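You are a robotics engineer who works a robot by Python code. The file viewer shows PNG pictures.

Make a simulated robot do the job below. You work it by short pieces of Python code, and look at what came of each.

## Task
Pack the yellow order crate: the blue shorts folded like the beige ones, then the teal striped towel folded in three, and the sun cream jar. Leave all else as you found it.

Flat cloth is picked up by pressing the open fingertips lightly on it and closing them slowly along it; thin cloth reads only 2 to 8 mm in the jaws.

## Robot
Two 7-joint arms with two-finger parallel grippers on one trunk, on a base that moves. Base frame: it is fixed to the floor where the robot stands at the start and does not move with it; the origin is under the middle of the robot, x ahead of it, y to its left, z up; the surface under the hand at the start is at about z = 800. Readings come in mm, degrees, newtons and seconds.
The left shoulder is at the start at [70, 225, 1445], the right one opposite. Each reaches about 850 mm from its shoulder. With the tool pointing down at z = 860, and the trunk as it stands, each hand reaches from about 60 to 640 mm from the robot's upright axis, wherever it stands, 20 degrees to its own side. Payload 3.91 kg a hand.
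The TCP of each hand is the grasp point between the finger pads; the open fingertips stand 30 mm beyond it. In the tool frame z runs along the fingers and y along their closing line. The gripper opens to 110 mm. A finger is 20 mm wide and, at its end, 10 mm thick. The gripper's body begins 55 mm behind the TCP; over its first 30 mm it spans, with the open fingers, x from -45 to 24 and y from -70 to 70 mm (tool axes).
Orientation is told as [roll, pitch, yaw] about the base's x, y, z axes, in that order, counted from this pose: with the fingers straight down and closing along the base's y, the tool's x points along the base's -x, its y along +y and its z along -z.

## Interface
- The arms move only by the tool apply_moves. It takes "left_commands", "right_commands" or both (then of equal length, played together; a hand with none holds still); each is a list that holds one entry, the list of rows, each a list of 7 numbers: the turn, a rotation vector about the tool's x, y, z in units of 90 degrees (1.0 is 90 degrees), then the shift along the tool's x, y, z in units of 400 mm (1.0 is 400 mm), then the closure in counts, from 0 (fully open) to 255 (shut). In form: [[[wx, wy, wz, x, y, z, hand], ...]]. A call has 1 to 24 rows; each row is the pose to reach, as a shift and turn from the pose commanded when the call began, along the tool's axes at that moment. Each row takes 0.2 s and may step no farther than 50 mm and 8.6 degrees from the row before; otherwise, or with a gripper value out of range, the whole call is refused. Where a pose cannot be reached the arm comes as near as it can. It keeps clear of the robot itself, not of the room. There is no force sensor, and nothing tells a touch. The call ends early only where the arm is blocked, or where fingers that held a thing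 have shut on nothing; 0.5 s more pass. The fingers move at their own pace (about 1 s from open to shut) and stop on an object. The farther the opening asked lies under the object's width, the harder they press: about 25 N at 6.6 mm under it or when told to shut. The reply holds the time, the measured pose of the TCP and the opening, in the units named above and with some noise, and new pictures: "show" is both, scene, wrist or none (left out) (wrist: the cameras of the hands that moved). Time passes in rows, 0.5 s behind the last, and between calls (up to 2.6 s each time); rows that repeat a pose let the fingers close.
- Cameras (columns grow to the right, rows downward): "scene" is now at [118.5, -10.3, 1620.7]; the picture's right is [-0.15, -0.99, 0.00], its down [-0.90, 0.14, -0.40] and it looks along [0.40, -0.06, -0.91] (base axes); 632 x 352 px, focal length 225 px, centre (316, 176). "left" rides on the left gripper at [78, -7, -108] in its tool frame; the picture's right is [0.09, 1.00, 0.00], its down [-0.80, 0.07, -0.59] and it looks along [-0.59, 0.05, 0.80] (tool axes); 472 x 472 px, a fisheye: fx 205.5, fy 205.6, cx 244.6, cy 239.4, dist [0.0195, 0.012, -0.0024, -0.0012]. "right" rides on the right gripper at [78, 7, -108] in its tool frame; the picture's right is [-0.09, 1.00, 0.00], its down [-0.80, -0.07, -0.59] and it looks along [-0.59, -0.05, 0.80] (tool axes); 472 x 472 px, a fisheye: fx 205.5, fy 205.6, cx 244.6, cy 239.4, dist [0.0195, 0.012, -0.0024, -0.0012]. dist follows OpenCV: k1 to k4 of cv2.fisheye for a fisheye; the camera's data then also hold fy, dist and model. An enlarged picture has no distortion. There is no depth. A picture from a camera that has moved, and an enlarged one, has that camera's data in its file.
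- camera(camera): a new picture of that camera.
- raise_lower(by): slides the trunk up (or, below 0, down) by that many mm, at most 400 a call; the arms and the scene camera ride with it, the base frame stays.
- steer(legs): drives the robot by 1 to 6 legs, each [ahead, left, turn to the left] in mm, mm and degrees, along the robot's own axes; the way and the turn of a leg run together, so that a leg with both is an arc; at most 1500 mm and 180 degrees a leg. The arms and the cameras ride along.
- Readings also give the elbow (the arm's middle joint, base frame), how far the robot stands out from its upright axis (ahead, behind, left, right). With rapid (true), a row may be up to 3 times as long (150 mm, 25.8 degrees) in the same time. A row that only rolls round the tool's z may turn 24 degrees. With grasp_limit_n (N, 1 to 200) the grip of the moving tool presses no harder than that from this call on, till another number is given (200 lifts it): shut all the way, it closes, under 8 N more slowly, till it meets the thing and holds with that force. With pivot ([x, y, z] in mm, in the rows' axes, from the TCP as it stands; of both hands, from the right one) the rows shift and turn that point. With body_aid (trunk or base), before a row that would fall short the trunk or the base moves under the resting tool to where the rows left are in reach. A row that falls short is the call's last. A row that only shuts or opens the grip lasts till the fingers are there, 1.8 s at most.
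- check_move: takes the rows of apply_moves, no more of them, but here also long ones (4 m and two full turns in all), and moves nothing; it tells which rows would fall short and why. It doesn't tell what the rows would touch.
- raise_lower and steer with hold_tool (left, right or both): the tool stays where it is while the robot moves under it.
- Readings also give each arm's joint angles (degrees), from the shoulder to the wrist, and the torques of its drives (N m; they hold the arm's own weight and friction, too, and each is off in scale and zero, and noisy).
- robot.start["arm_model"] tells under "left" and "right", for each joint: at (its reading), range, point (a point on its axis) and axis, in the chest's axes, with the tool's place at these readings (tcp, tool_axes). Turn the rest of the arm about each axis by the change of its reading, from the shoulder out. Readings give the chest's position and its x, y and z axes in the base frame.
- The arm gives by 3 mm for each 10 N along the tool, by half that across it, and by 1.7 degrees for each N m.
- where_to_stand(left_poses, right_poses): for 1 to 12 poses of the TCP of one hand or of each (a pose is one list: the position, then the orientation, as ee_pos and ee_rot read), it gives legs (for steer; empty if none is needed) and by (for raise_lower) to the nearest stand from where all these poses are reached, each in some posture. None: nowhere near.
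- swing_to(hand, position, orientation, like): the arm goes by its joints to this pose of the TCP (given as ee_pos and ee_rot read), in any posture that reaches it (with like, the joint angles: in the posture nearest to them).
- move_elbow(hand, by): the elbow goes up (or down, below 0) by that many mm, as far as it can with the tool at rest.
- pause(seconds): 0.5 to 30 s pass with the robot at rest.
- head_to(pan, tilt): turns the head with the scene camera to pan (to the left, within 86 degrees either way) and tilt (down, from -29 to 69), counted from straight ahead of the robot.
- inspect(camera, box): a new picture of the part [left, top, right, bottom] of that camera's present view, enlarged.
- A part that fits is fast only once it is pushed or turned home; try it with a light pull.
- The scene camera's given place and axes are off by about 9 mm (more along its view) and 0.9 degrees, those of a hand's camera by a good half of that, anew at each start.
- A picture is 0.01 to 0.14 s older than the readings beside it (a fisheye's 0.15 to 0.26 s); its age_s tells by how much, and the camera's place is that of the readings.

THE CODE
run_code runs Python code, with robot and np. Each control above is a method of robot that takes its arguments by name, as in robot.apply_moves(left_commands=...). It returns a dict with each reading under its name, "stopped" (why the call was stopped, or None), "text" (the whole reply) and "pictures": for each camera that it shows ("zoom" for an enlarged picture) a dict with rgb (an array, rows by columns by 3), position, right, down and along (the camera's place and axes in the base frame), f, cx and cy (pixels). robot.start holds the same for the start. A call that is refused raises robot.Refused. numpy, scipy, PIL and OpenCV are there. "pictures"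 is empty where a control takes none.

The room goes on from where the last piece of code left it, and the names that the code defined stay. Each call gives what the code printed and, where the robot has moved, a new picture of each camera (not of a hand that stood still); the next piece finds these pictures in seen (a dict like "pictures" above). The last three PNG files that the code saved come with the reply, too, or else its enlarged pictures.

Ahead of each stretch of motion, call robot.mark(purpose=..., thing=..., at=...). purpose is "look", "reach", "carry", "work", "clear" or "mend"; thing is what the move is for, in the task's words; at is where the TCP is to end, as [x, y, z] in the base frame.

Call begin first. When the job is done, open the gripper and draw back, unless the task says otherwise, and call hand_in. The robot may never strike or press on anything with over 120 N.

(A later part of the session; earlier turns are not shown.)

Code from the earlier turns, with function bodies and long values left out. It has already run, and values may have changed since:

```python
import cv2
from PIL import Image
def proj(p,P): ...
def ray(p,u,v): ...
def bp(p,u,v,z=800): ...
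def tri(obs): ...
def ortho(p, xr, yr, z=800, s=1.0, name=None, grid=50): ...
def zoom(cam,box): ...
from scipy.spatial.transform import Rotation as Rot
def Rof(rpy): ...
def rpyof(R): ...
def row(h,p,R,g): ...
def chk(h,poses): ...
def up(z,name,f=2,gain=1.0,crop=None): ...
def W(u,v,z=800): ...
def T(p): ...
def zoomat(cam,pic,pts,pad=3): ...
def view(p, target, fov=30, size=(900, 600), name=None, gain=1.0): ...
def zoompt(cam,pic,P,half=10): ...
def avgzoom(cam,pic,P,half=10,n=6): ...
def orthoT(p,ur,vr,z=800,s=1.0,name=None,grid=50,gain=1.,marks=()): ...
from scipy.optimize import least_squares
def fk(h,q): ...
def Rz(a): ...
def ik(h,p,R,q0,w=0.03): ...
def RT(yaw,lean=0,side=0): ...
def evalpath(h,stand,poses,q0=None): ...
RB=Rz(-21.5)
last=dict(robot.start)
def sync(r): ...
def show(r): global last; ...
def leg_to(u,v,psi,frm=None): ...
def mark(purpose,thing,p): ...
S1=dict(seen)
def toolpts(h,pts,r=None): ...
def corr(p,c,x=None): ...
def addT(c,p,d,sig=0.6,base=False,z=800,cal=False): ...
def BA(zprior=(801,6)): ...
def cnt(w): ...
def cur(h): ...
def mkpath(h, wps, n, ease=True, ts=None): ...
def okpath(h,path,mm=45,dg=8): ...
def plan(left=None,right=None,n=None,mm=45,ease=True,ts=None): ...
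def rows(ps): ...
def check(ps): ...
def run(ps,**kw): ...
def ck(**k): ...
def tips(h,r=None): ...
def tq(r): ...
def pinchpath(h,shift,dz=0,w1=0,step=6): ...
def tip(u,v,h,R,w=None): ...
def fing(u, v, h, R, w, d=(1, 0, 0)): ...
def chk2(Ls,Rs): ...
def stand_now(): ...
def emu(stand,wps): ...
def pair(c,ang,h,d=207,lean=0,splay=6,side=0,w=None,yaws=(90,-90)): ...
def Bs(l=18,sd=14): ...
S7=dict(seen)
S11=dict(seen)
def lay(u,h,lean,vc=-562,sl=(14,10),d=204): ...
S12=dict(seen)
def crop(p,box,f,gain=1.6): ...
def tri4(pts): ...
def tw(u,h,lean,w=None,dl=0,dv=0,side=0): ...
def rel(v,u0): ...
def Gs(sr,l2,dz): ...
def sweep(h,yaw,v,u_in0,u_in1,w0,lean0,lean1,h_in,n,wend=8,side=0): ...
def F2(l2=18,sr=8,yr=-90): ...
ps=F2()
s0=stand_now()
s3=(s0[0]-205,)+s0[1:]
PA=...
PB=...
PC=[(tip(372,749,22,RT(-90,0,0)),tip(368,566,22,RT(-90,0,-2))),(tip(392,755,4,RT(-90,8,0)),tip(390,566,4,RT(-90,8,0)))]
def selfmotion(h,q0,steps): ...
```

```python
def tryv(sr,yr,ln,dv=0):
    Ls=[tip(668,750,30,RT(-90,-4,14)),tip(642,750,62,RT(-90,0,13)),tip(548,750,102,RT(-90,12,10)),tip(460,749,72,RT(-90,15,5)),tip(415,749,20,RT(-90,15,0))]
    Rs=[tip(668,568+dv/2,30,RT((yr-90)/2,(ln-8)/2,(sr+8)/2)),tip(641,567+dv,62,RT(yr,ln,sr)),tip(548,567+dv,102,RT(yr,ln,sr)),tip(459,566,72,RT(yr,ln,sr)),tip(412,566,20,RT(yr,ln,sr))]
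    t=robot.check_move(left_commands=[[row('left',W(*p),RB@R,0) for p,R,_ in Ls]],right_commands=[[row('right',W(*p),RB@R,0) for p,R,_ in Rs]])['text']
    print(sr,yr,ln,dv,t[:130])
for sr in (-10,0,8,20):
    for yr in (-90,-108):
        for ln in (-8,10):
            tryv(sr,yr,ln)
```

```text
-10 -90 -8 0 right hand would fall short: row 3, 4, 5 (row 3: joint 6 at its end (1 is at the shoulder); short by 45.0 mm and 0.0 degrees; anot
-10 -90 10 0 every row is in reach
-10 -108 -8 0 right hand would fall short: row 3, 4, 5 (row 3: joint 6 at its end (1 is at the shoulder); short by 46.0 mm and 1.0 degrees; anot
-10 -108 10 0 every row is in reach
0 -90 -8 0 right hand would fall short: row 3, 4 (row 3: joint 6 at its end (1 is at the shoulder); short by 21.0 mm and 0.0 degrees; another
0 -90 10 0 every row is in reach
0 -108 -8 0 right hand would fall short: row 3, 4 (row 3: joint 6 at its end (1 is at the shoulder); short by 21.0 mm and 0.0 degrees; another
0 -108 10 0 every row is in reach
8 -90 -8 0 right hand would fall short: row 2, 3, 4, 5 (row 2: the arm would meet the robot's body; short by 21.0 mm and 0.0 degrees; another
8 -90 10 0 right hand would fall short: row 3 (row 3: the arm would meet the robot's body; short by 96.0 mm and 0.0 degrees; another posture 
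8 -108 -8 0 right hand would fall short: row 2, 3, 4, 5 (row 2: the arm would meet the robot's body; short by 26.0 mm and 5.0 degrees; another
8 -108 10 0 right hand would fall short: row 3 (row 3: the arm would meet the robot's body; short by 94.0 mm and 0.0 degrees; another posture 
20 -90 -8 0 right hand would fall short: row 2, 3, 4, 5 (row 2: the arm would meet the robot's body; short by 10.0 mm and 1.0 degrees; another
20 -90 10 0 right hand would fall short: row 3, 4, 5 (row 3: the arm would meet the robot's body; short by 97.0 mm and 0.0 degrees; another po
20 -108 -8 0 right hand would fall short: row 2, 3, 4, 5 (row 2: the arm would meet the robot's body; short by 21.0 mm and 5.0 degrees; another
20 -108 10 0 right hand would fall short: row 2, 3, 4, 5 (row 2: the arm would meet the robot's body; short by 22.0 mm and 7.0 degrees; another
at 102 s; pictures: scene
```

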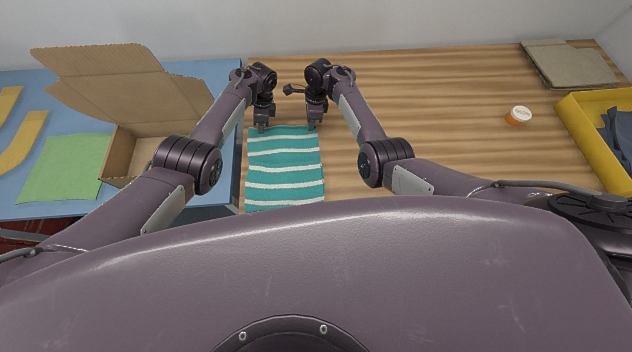

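```python
Ls=[tip(668,750,30,RT(-90,-2,14)),tip(640,750,64,RT(-90,6,12)),tip(548,750,102,RT(-90,12,6)),tip(460,749,72,RT(-90,15,2)),tip(416,749,21,RT(-90,15,0))]
Rs=[tip(668,568,30,RT(-90,1,3)),tip(640,567,64,RT(-90,10,0)),tip(548,567,102,RT(-90,12,-1)),tip(459,566,72,RT(-90,12,-1)),tip(412,566,21,RT(-90,12,0))]
ps=plan(left=Ls,right=Rs,mm=30,ts=[0.2,0.38,0.6,0.82,1.0])
if check(ps):
    mark('work','teal striped towel',tuple(Rs[-1][0]))
    r=run(ps)
```

```text
check: 22 rows; every row is in reach
left uvz [406.5 748.6 852.2] err [-1.7 -0.4  0.2] rpy [ 14.8  -0.1 -89.9] w 4.5 q [-19.2, 20.6, -18.8, 122.2, -43.1, -80.2, -24.9] el [  56.  916. 1027.]
right uvz [404.8 566.1 852.3] err [-1.   0.1 -0. ] rpy [ 12.1   0.2 -90.3] w 4.8 q [-8.8, 22.4, -43.4, 118.9, -12.0, -89.3, 155.0] el [ 157.  272. 1019.]
stand [ 92.9 592.3] 4.9 chest z 1299.9 t 107.0
at 107 s; pictures: scene, right, left
```

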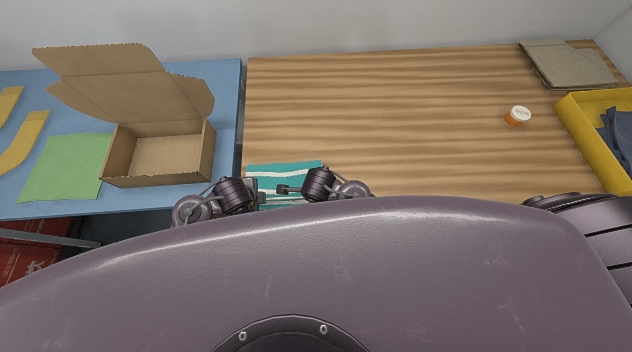

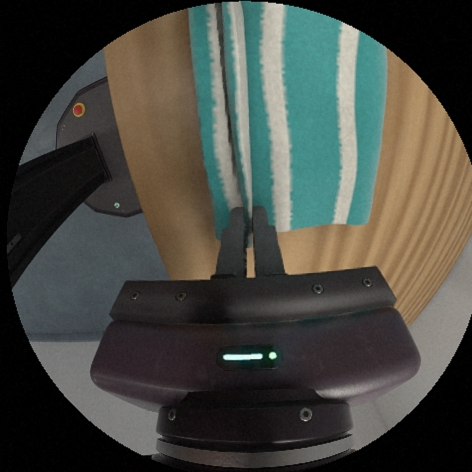

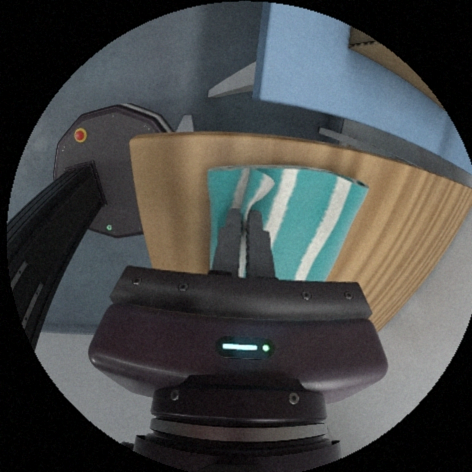

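```python
S19=dict(seen)
a=orthoT(corr(S19['left'],'left'),(320,600),(680,830),809,3,None,gain=1.2)
b=orthoT(corr(S19['right'],'right'),(320,600),(510,740),809,3,None,gain=1.4)
Image.fromarray(np.hstack([a,b])).save('a.png')
z=avgzoom('left',S19['left'],W(460,785,810),95,1); view(corr(z,'left'),W(460,785,810),85,(1100,600),'b.png',1.3);
```

```text
at 107 s; pictures: a.png, b.png
```

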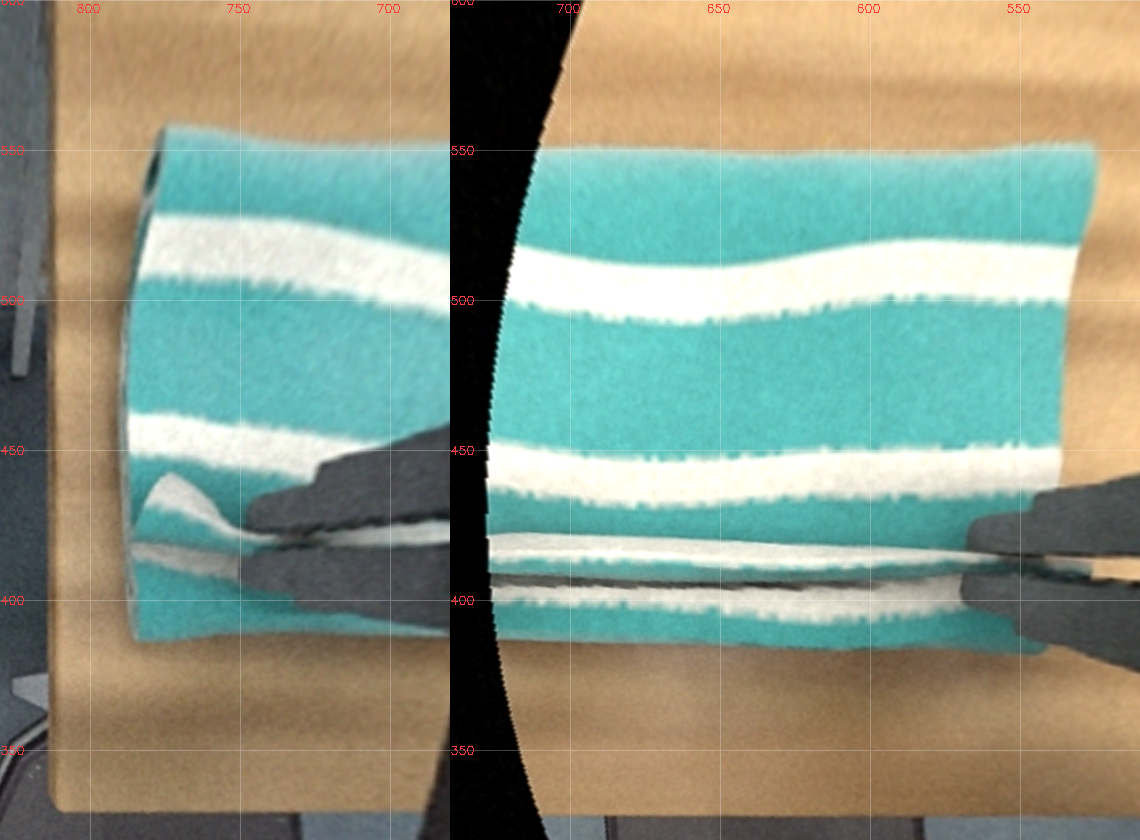

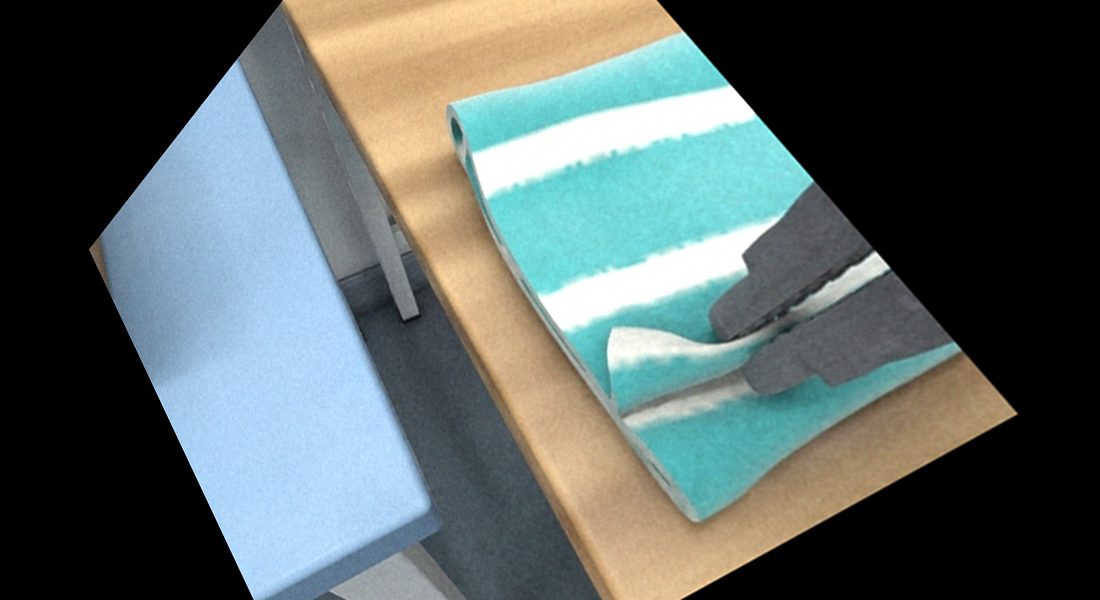

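```python
def rel2(v,v2,u0): return [fing(u0+2,v,21,RT(-90,9),24),fing(u0+2,v,20,RT(-90,5),46),fing(u0-8,v,19,RT(-90,4),54),fing(u0-28,v,19,RT(-90,4),54),fing(u0-32,v,30,RT(-90,6),54),fing(u0-10,v2,42,RT(-90,9),54),fing(428,v2,38,RT(-90,10),54)]
ps=plan(left=rel2(749,750,415),right=rel2(566,568,412),n=11,ease=False)
if check(ps):
    mark('reach','teal striped towel',tuple(ps['right'][-1][0]))
    r=run(ps)
    pl=robot.camera(camera='left')['pictures']['left']; pr=robot.camera(camera='right')['pictures']['right']
    a=orthoT(corr(pl,'left'),(320,600),(680,830),809,3,None,gain=1.2,marks=tips('left'))
    b=orthoT(corr(pr,'right'),(320,600),(510,740),809,3,None,gain=1.4,marks=tips('right'))
    Image.fromarray(np.hstack([a,b])).save('a.png')
    z=avgzoom('left',pl,W(440,785,810),80,1); view(corr(z,'left'),W(440,785,810),75,(1100,600),'b.png',1.3);
```

```text
check: 11 rows; every row is in reach
left uvz [397.1 749.5 863.3] err [ 0.9 -0.5 -1.6] rpy [  9.9  -0.2 -90. ] w 53.7 q [-22.9, 4.7, -8.5, 123.1, -52.4, -89.6, -32.9] el [  39.  837. 1016.]
right uvz [396.8 569.  863. ] err [ 0.6  1.  -1.9] rpy [ 10.2  -0.1 -90.2] w 53.4 q [-10.5, 20.1, -42.1, 120.6, -11.6, -92.8, 152.4] el [ 148.  282. 1015.]
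stand [ 92.9 592.3] 4.9 chest z 1299.0 t 110.3
at 110 s; pictures: scene, right, left, a.png, b.png
```

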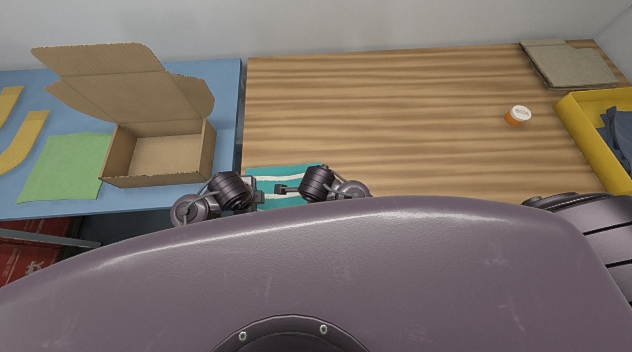

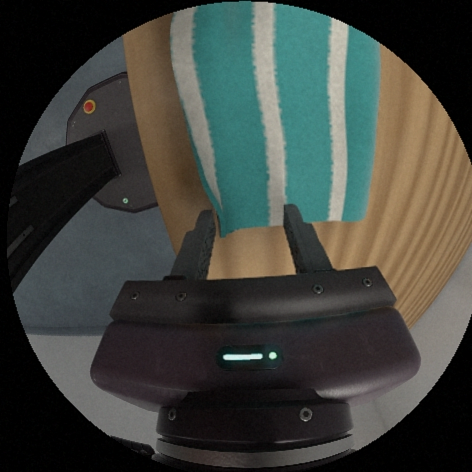

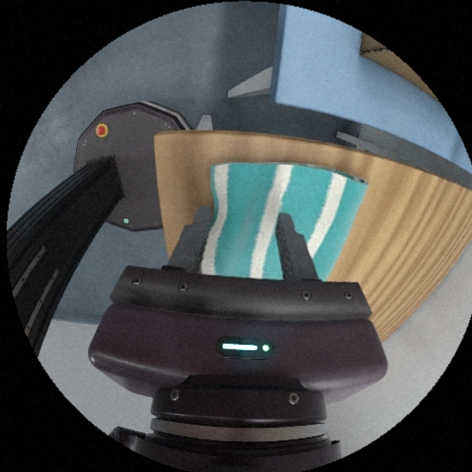

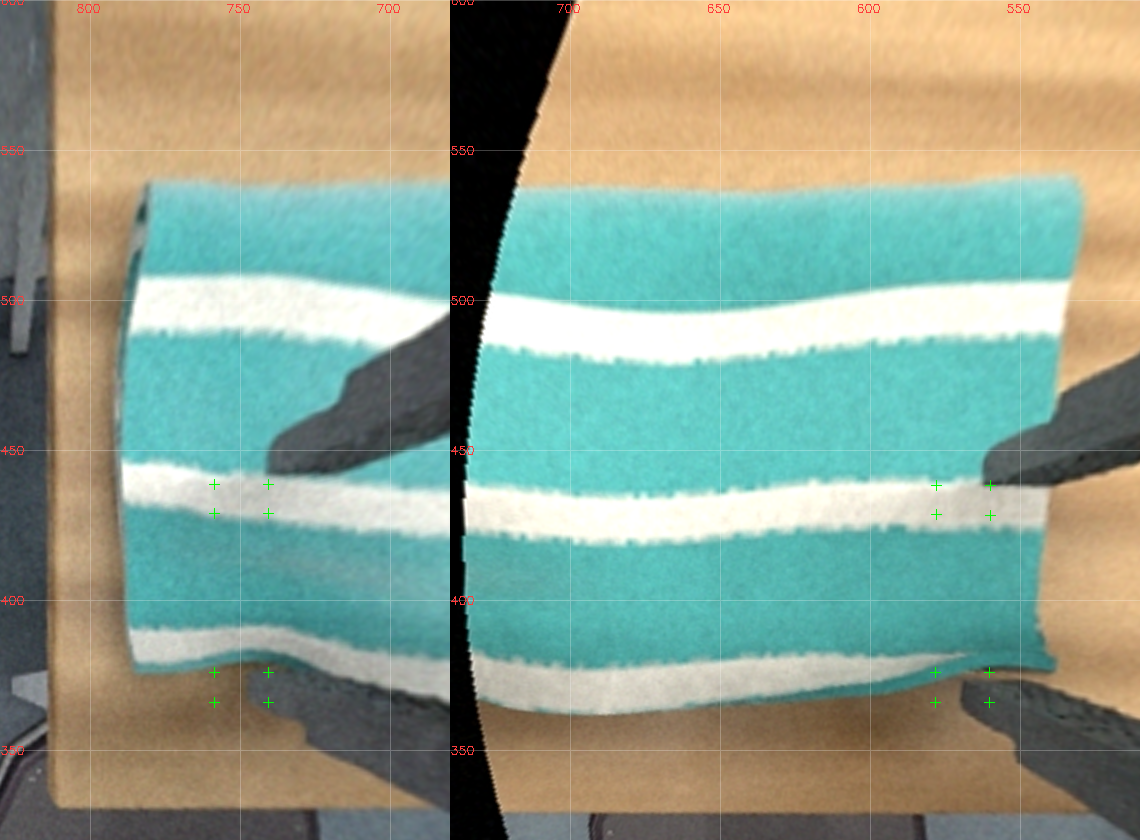

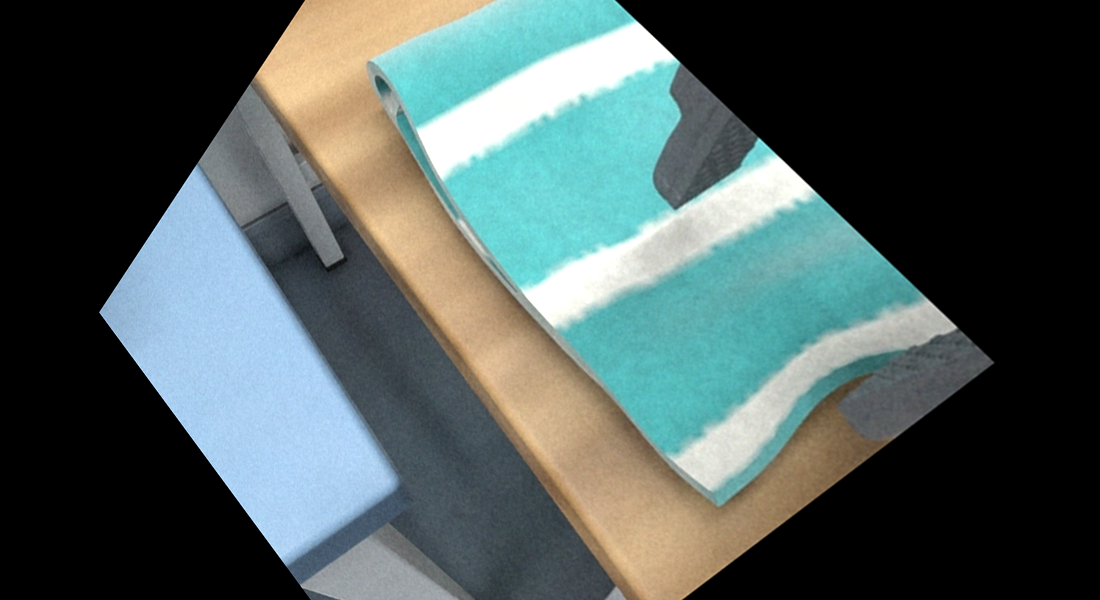

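```python
VL,VR=752,568
ps=plan(left=[fing(415,VL,20,RT(-90,11),47),fing(415,VL,4.5,RT(-90,11),47)],right=[fing(414,VR,20,RT(-90,11),47),fing(414,VR,4.5,RT(-90,11),47)],n=4)
sw={'left':sweep('left',-90,VL,415,412,47,11,19,4.5,6,14),'right':sweep('right',-90,VR,414,411,47,11,19,4.5,6,14)}
full={h:ps[h]+[ps[h][-1]]+sw[h] for h in ps}
if check(full):
    mark('reach','teal striped towel',tuple(full['right'][-1][0]))
    r=run(full,grasp_limit_n=20)
    pl=robot.camera(camera='left')['pictures']['left']; pr=robot.camera(camera='right')['pictures']['right']
    z=avgzoom('left',pl,W(410,770,815),55,1); up(z,'a.png',1.5,1.3)
    z=avgzoom('right',pr,W(403,575,815),55,1); up(z,'b.png',1.5,1.6)
```

```text
check: 14 rows; every row is in reach
left uvz [394.6 750.4 835. ] err [-1.  -1.6  2.4] rpy [ 19.3  -0.4 -90.1] w 12.6 q [-11.0, 40.8, -37.3, 122.8, -29.5, -70.2, -13.9] el [  94. 1008. 1066.]
right uvz [393.2 570.5 835.3] err [-1.4  2.5  2.7] rpy [ 19.5   0.4 -89.9] w 8.7 q [6.4, 34.4, -66.1, 118.3, -4.5, -82.9, 169.7] el [ 228.  224. 1044.]
stand [ 92.9 592.3] 4.9 chest z 1299.2 t 114.5
at 114 s; pictures: scene, right, left, a.png, b.png
```

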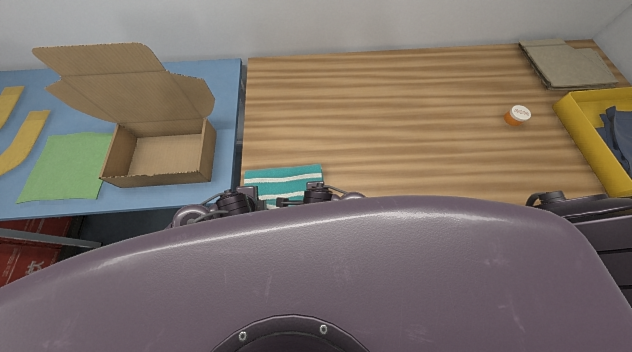

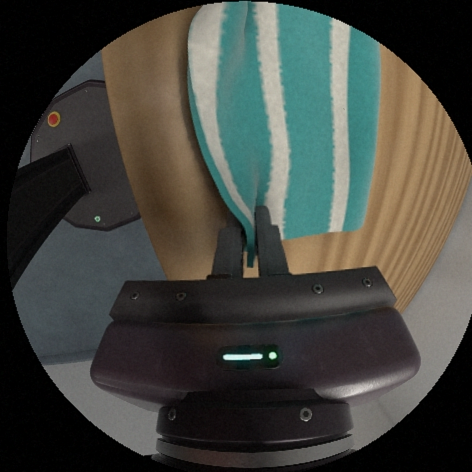

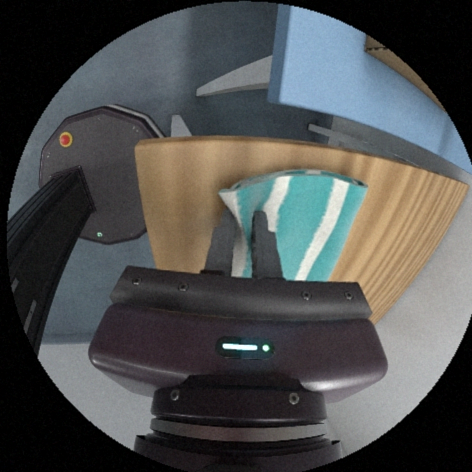

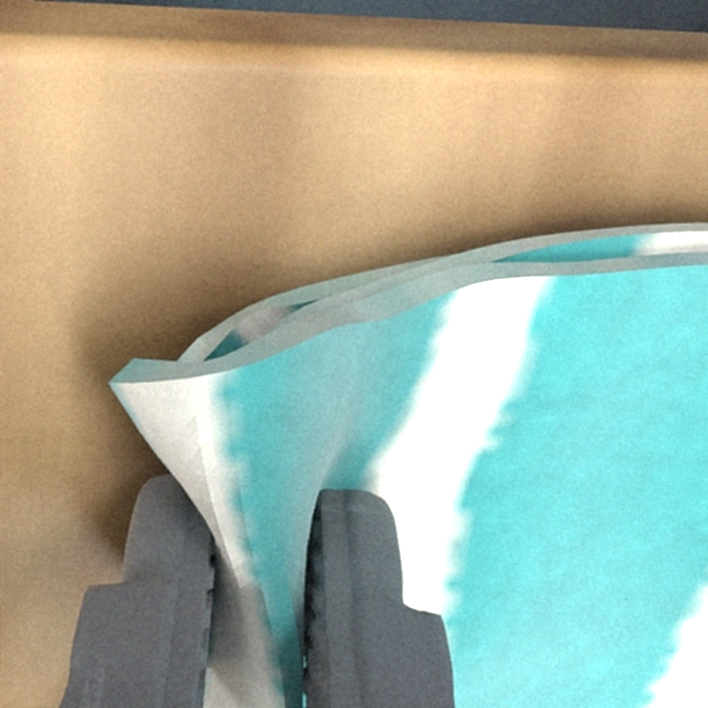

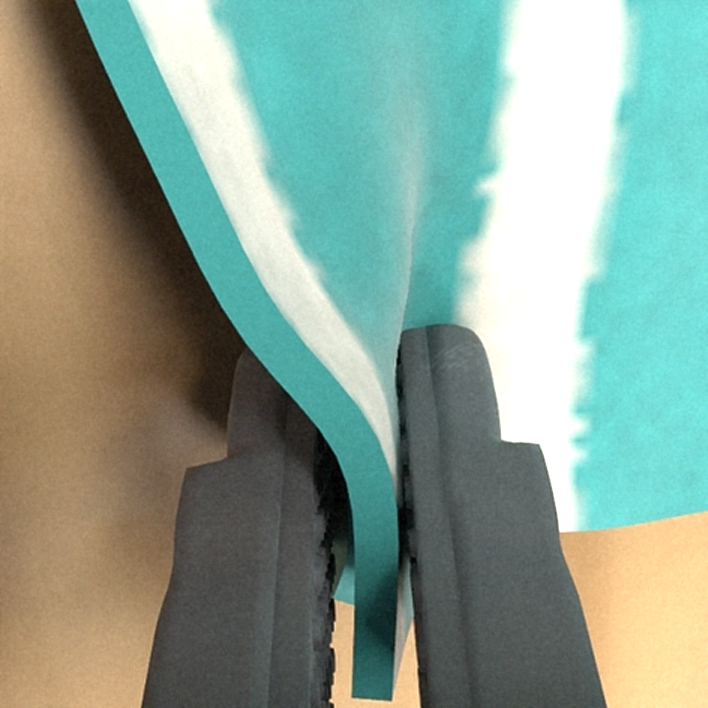

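```python
def tl(u,h,lean,vc=-555,side=(3,-3)): return (tip(u,vc+92,h,RT(-90,lean,side[0])),tip(u,vc-92,h,RT(-90,lean,side[1])))
s0=stand_now()
TL=[tl(560,255,20),tl(598,165,20),tl(540,105,22),tl(465,52,25)]
for sc in [(130,-330,-20,1445),(120,-360,-15,1445),(110,-330,-25,1445)]:
    sc2=sc[:3]+(s0[3],)   # same chest-relative heights as with the trunk up
    print(sc); chk2(emu(sc,[a[0] for a in TL]),emu(sc,[a[1] for a in TL]))
print([np.round(a[0]) for a in emu((130,-330,-20,1445),TL[0])])
```

```text
(130, -330, -20, 1445)
every row is in reach
(120, -360, -15, 1445)
every row is in reach
(110, -330, -25, 1445)
every row is in reach
[array([530., 647., 939.]), array([606., 483., 939.])]
at 114 s; pictures: scene
```

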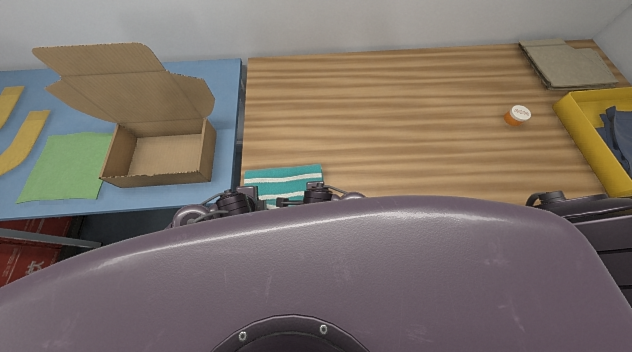

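```python
mark('carry','teal striped towel',(452,-647,880))
r=robot.raise_lower(by=145); sync(r); show(r)
SC=(130,-330,-20,1445)
tg=emu(SC,TL[0])
ps=plan(left=[tg[0]],right=[tg[1]],mm=30)
if check(ps):
    r=run(ps)
```

```text
left uvz [395.9 751.4 976.2] err [0. 0. 0.] rpy [ 18.7  -0.4 -89.8] w 9.0 q [-11.3, 40.4, -37.0, 122.2, -29.3, -70.1, -14.2] el [  93. 1005. 1210.]
right uvz [394.9 569.6 975.9] err [0. 0. 0.] rpy [ 18.9   0.4 -90. ] w 7.8 q [5.3, 34.1, -67.3, 117.7, 5.9, -82.3, 160.4] el [ 223.  225. 1188.]
stand [ 92.9 592.3] 4.9 chest z 1444.6 t 116.8
check: 11 rows; every row is in reach
left uvz [ 530.9  644.6 1086. ] err [ 0.6 -2.4  1.2] rpy [ 20.4   3.2 -65.4] w 8.7 q [29.6, 14.0, -67.7, 103.2, 41.7, -107.7, -47.4] el [ 286.  891. 1192.]
right uvz [ 606.3  482.4 1085.6] err [-0.2 -0.4  0.8] rpy [ 19.9  -3.1 -65.3] w 7.8 q [2.6, -4.4, -2.2, 109.8, -22.4, -92.6, 93.6] el [ 209.  402. 1147.]
stand [ 92.9 592.3] 4.9 chest z 1444.8 t 120.7
at 121 s; pictures: scene, right, left
```

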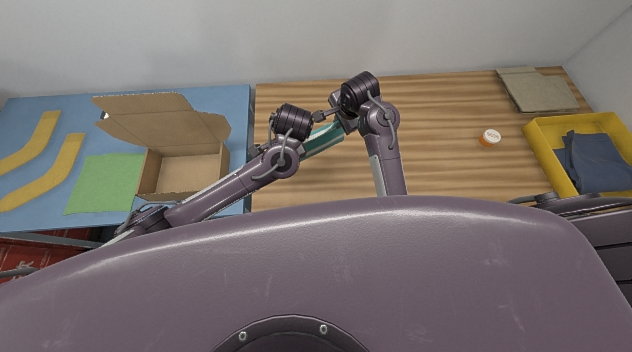

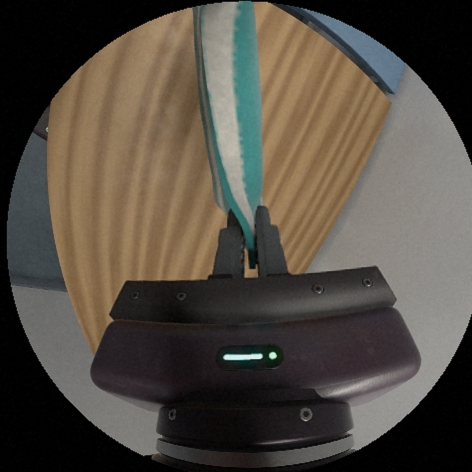

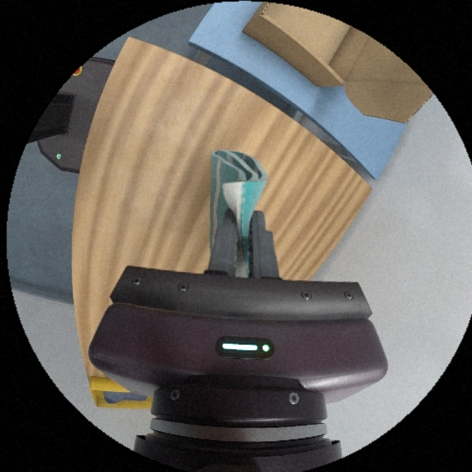

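```python
L=leg_to(130,-325,-20); print(L)
r=robot.steer(legs=[L]); sync(r); show(r)
```

```text
[158.5, -911.6, -24.9]
left uvz [ 546.6 -464.1 1085.5] err [0. 0. 0.] rpy [ 20.5   3.3 -90. ] w 8.7 q [29.6, 14.1, -67.7, 103.1, 41.4, -107.8, -46.5] el [ 431. -136. 1192.]
right uvz [ 546.  -643.4 1085.4] err [0. 0. 0.] rpy [ 19.9  -3.2 -90.3] w 7.8 q [2.6, -4.2, -2.4, 109.8, -22.5, -92.5, 93.6] el [ 152. -547. 1147.]
stand [ 127.  -319.6] -20.3 chest z 1444.8 t 127.5
at 127 s; pictures: scene, right, left
```

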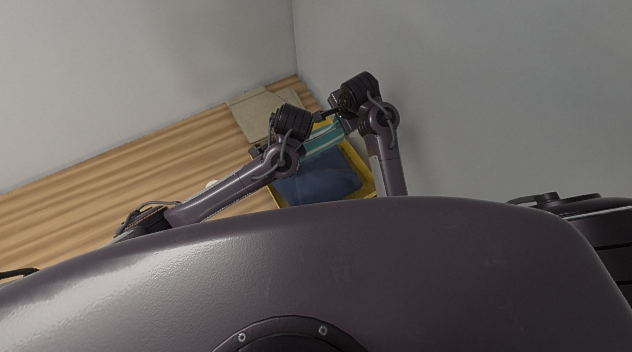

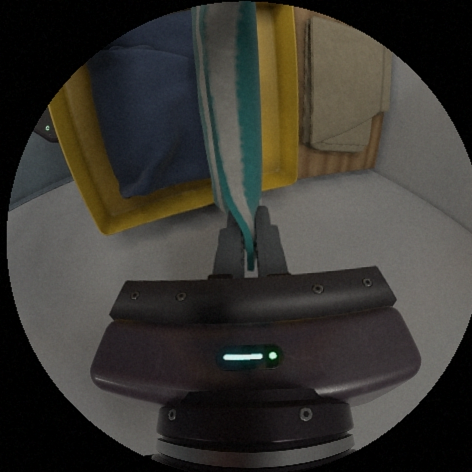

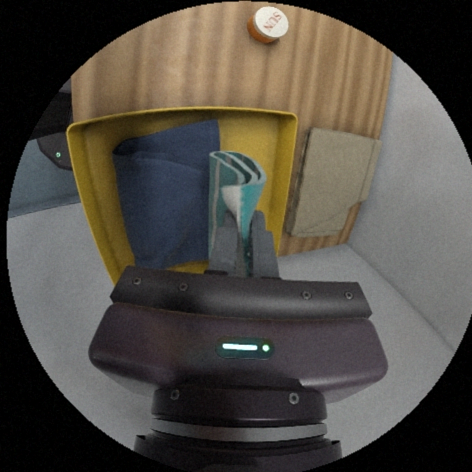

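```python
def tl(u,h,lean,vc=-558,side=(3,-3)): return (tip(u,vc+91.5,h,RT(-90,lean,side[0])),tip(u,vc-91.5,h,RT(-90,lean,side[1])))
TL=[tl(592,215,20,-556),tl(602,160,20),tl(570,126,22),tl(520,90,25),tl(474,54,28)]
ps=plan(left=[a[0] for a in TL],right=[a[1] for a in TL],mm=24)
if check(ps):
    r=run(ps)
    z=zoom('scene',[245,105,395,210]); up(z,'a.png',2,1.5)
```

```text
check: 16 rows; every row is in reach
left uvz [ 459.6 -467.5  882.8] err [-0.3  0.4  0.3] rpy [ 27.8   3.  -89.7] w 8.7 q [13.2, 4.3, -79.9, 74.1, 53.1, -73.2, -42.4] el [ 337. -156. 1153.]
right uvz [ 459.  -646.6  882.5] err [-0.9  1.6  0. ] rpy [ 27.9  -2.9 -89.7] w 7.8 q [-17.1, 11.7, -8.5, 94.9, -13.4, -46.9, 94.7] el [  29. -587. 1158.]
stand [ 127.  -319.3] -20.3 chest z 1445.1 t 131.6
at 132 s; pictures: scene, right, left, a.png
```

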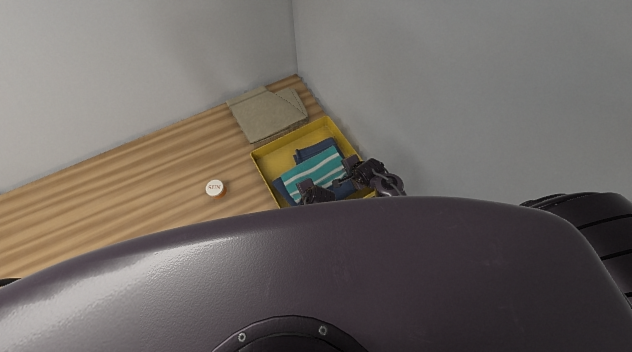

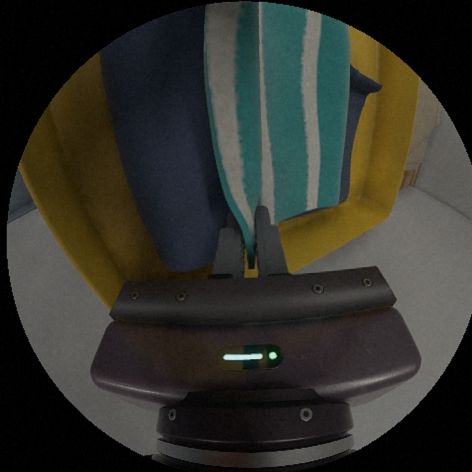

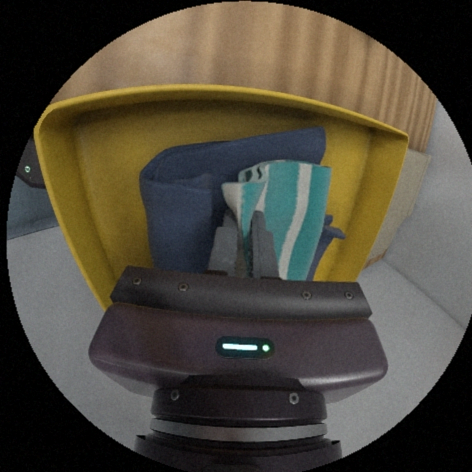

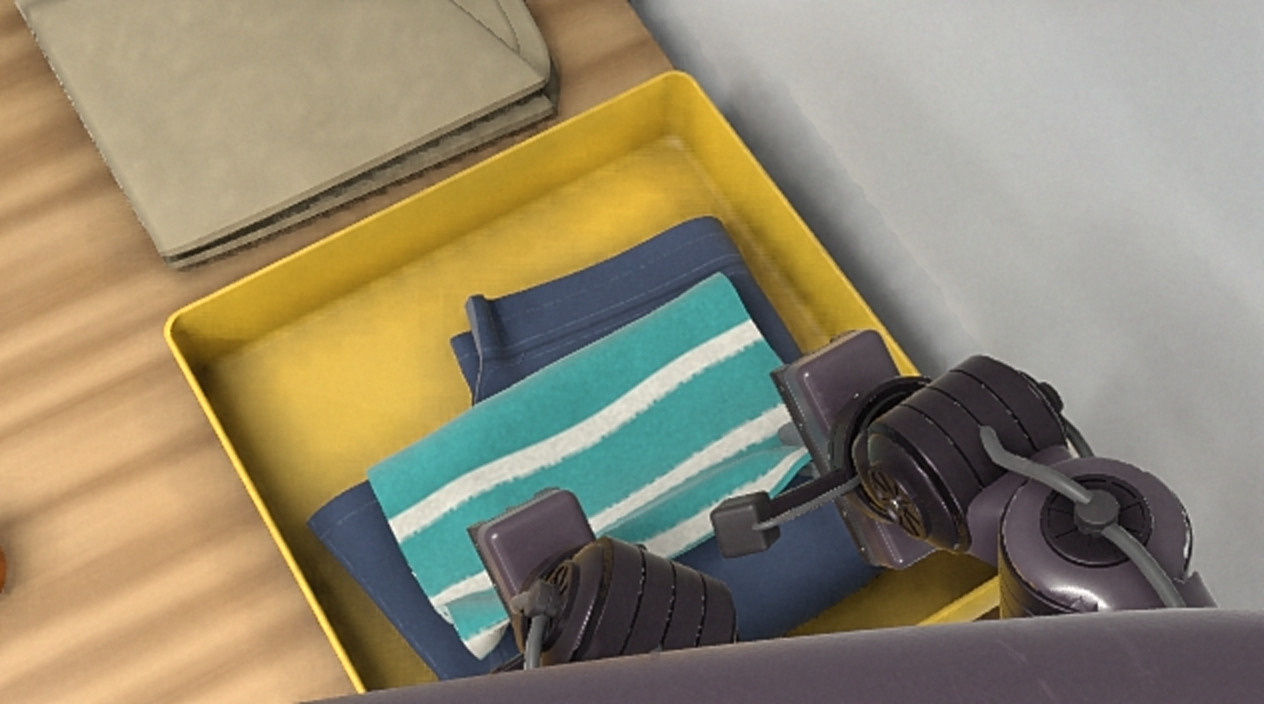

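```python
def rel3(v,sd,v2): return [fing(478,v,55,RT(-90,22,sd),24),fing(478,v,56,RT(-90,14,sd),46),fing(472,v,58,RT(-90,10,sd),52),fing(458,v,66,RT(-90,8,sd),52),fing(448,v,100,RT(-90,8,sd),52),fing(455,v2,150,RT(-90,8,0),56)]
ps=plan(left=rel3(-466.5,3,-425),right=rel3(-649.5,-3,-630),n=10,ease=False)
if check(ps):
    mark('clear','teal striped towel',tuple(ps['right'][-1][0]))
    r=run(ps)
    z=zoom('scene',[195,105,395,210]); up(z,'a.png',2,1.5)
```

```text
check: 11 rows; every row is in reach
left uvz [ 422.9 -423.1  978.4] err [-0.2  1.9  0.6] rpy [  8.1   0.  -90. ] w 56.4 q [5.5, 16.1, -66.0, 106.5, 43.0, -94.8, -46.1] el [ 325.  -85. 1153.]
right uvz [ 423.  -628.   978.5] err [-0.1  2.   0.7] rpy [  8.   -0.2 -89.9] w 55.5 q [-16.5, -2.5, 1.2, 112.2, -24.2, -88.0, 92.0] el [  55. -522. 1151.]
stand [ 127.  -319.3] -20.3 chest z 1444.3 t 135.0
at 135 s; pictures: scene, right, left, a.png
```

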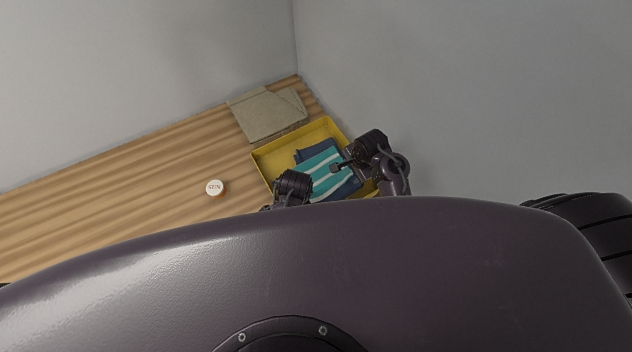

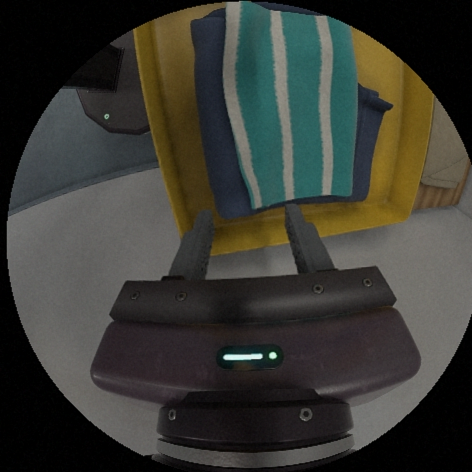

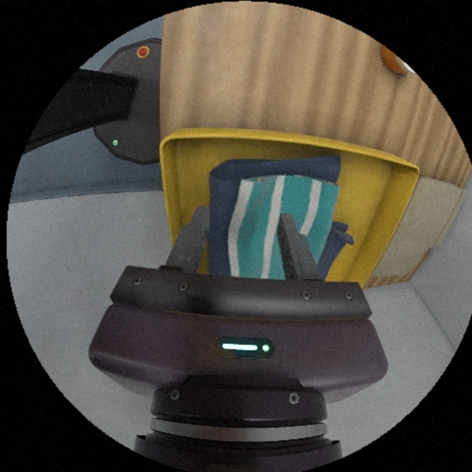

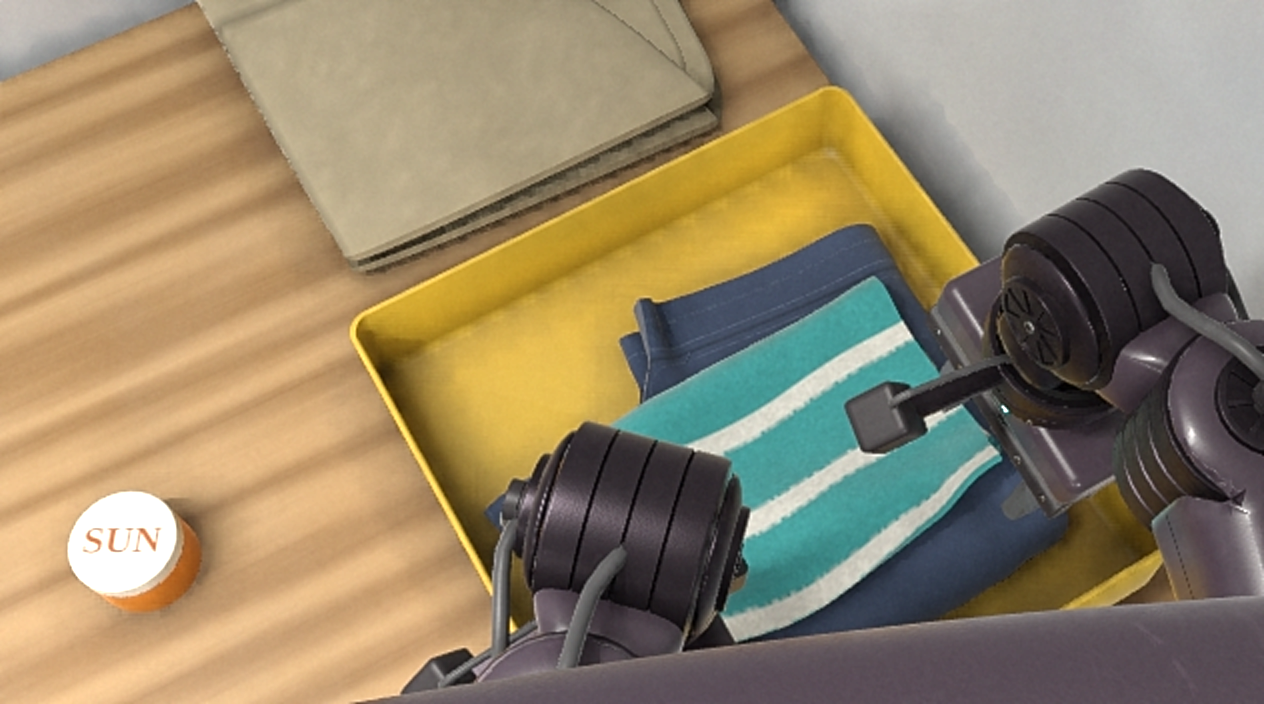

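```python
S20=dict(seen); C={c:corr(S20[c],c) for c in S20}
a=orthoT(C['right'],(330,740),(-740,-350),835,1.7,None,gain=1.7)
b=orthoT(C['left'],(330,740),(-740,-350),825,1.7,None,gain=1.5)
Image.fromarray(np.hstack([a,b])).save('a.png')
z=avgzoom('left',S20['left'],W(510,-425,830),70,2); view(corr(z,'left'),W(510,-425,830),62,(1100,650),'b.png',1.6)
# jar lid: white blob in several views -> centre by triangulation
def lid(p,guess):
    uv=proj(p,guess); im=p['rgb'].astype(float); x0,y0=int(uv[0]),int(uv[1]); R=34
    sub=im[max(0,y0-R):y0+R,max(0,x0-R):x0+R]; sat=(sub.max(2)-sub.min(2))/(sub.max(2)+1); val=sub.max(2)
    m=((sat<0.2)&(val>0.75*np.percentile(val,99))).astype(np.uint8); m=cv2.morphologyEx(m,cv2.MORPH_CLOSE,np.ones((5,5),np.uint8))
    cs,_=cv2.findContours(m,cv2.RETR_EXTERNAL,cv2.CHAIN_APPROX_NONE); c=max(cs,key=cv2.contourArea)
    (cx,cy),ax,_=cv2.fitEllipse(c); return cx+max(0,x0-R),cy+max(0,y0-R),ax
ob=[]
for p,c in((S7['right'],'right'),(S1['right'],'right'),(S12['left'],'left'),(S11['left'],'left'),(S20['scene'],'scene')):
    q=corr(p,c); x,y,ax=lid(q,W(661,-189,848)); ob.append((q,x,y)); print(c,round(x,1),round(y,1),np.round(ax,1))
X,e=tri(ob); print(np.round(T(X),1),e)
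ims=[orthoT(corr(p,c),(600,720),(-250,-130),zz,3,None,grid=20,gain=1.4) for p,c in((S7['right'],'right'),(S1['right'],'right')) for zz in(800,X[2]+3)]
Image.fromarray(np.hstack(ims)).save('c.png')
```

```text
right 369.8 215.0 [34.8 39.7]
right 93.7 116.7 [36.6 44.9]
left 408.8 286.9 [15.6 36.2]
left 383.7 138.5 [22.4 26.3]
scene 214.0 187.1 [14.  17.1]
[ 666.  -190.   836.1] [array([1.3, 1.5]), array([-1.5,  1.4]), array([ 0.3, -1.4]), array([ 0.8, -1. ]), array([-0.1,  0.2])]
at 135 s; pictures: a.png, b.png, c.png
```

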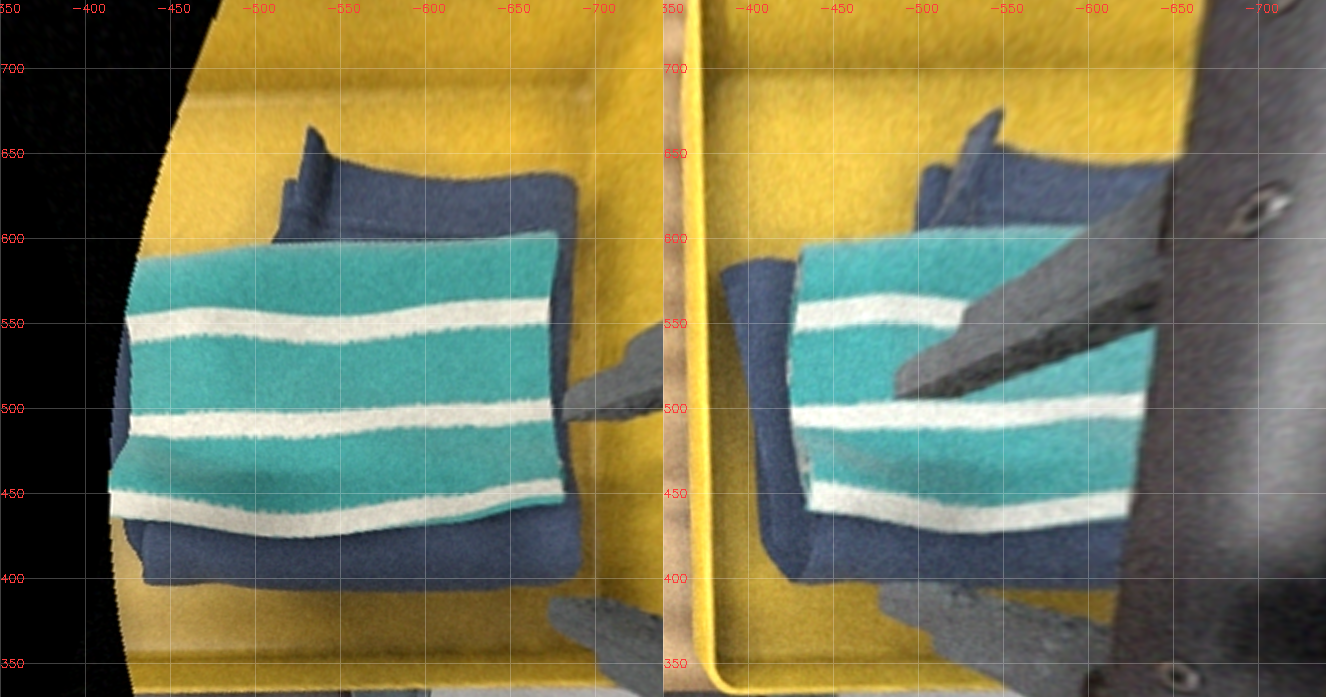

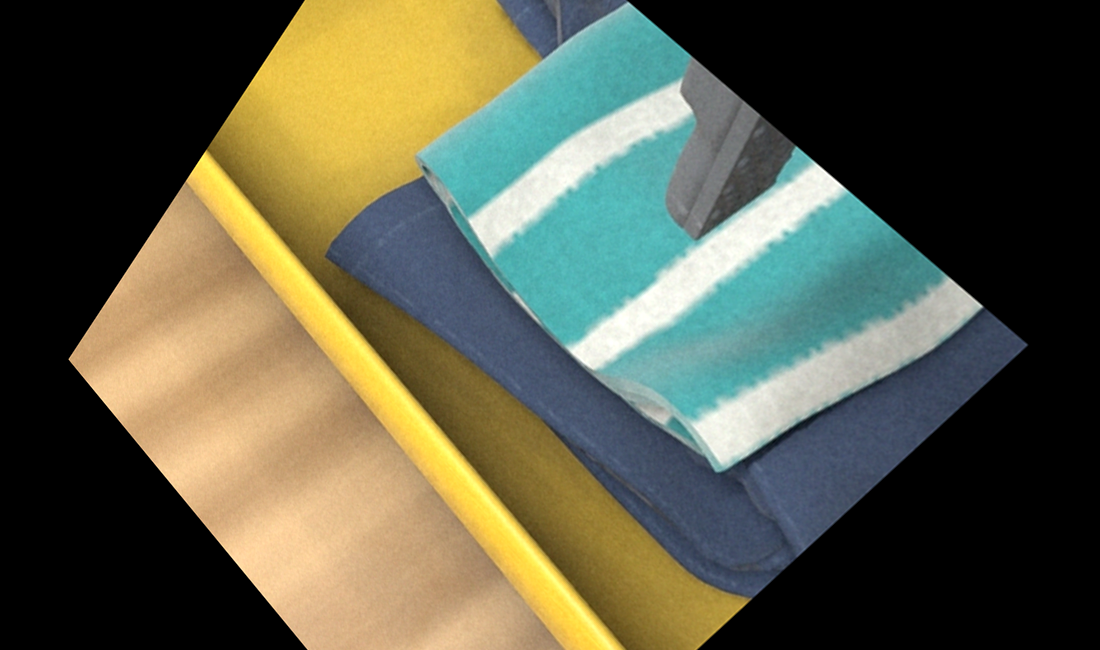

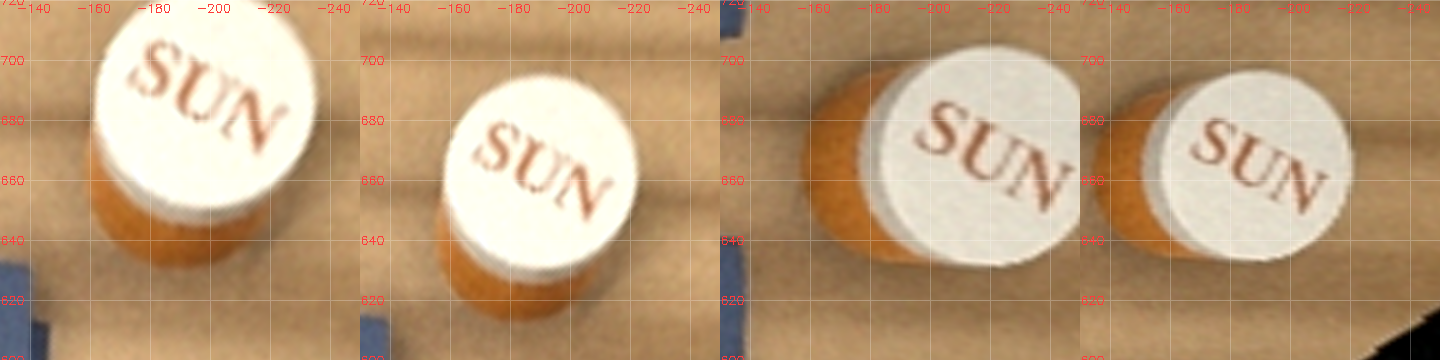

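```python
RJ=RT(0,9)
Lw=[tip(540,-300,140,RT(-45,9),72),tip(640,-205,105,RT(-10,9),86),tip(660,-189,62,RJ,88)]
ps=plan(left=Lw,ts=[0.45,0.85,1.0],ease=False)
if check(ps):
    chkp=[tip(666,-189,6,RJ),tip(660,-189,105,RJ),tip(660,-438,105,RJ),tip(665,-438,9,RJ)]
    print(chk('left',[(W(*p),RB@R) for p,R,_ in Lw+chkp]))
```

```text
check: 13 rows; every row is in reach
every row is in reach
at 135 s; pictures: scene
```

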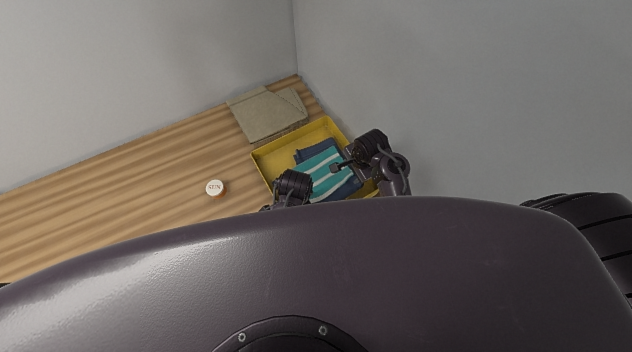

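```python
mark('reach','sun cream jar',tuple(tip(666,-189,6,RJ)[0]))
r=run(ps)
pl=robot.camera(camera='left')['pictures']['left']
a=orthoT(corr(pl,'left'),(580,740),(-270,-110),840,3.5,None,grid=20,gain=1.2,marks=tips('left'))
b=orthoT(corr(pl,'left'),(580,740),(-270,-110),801,3.5,None,grid=20,gain=1.2,marks=tips('left'))
Image.fromarray(np.hstack([a,b])).save('a.png')
```

```text
left uvz [ 655.2 -187.2  893. ] err [-0.1  1.8 -0.6] rpy [-0.2 -9.2  0.1] w 87.3 q [1.4, -9.9, 15.5, 84.5, 33.0, -70.8, -28.4] el [ 278. -187. 1149.]
right uvz [ 423.4 -627.9  978.4] err [0.3 2.1 0.6] rpy [  7.9  -0.2 -89.9] w 55.5 q [-16.6, -2.4, 1.1, 112.3, -24.2, -87.8, 92.0] el [  55. -522. 1152.]
stand [ 127.  -319.3] -20.3 chest z 1445.0 t 138.4
at 138 s; pictures: scene, left, a.png
```

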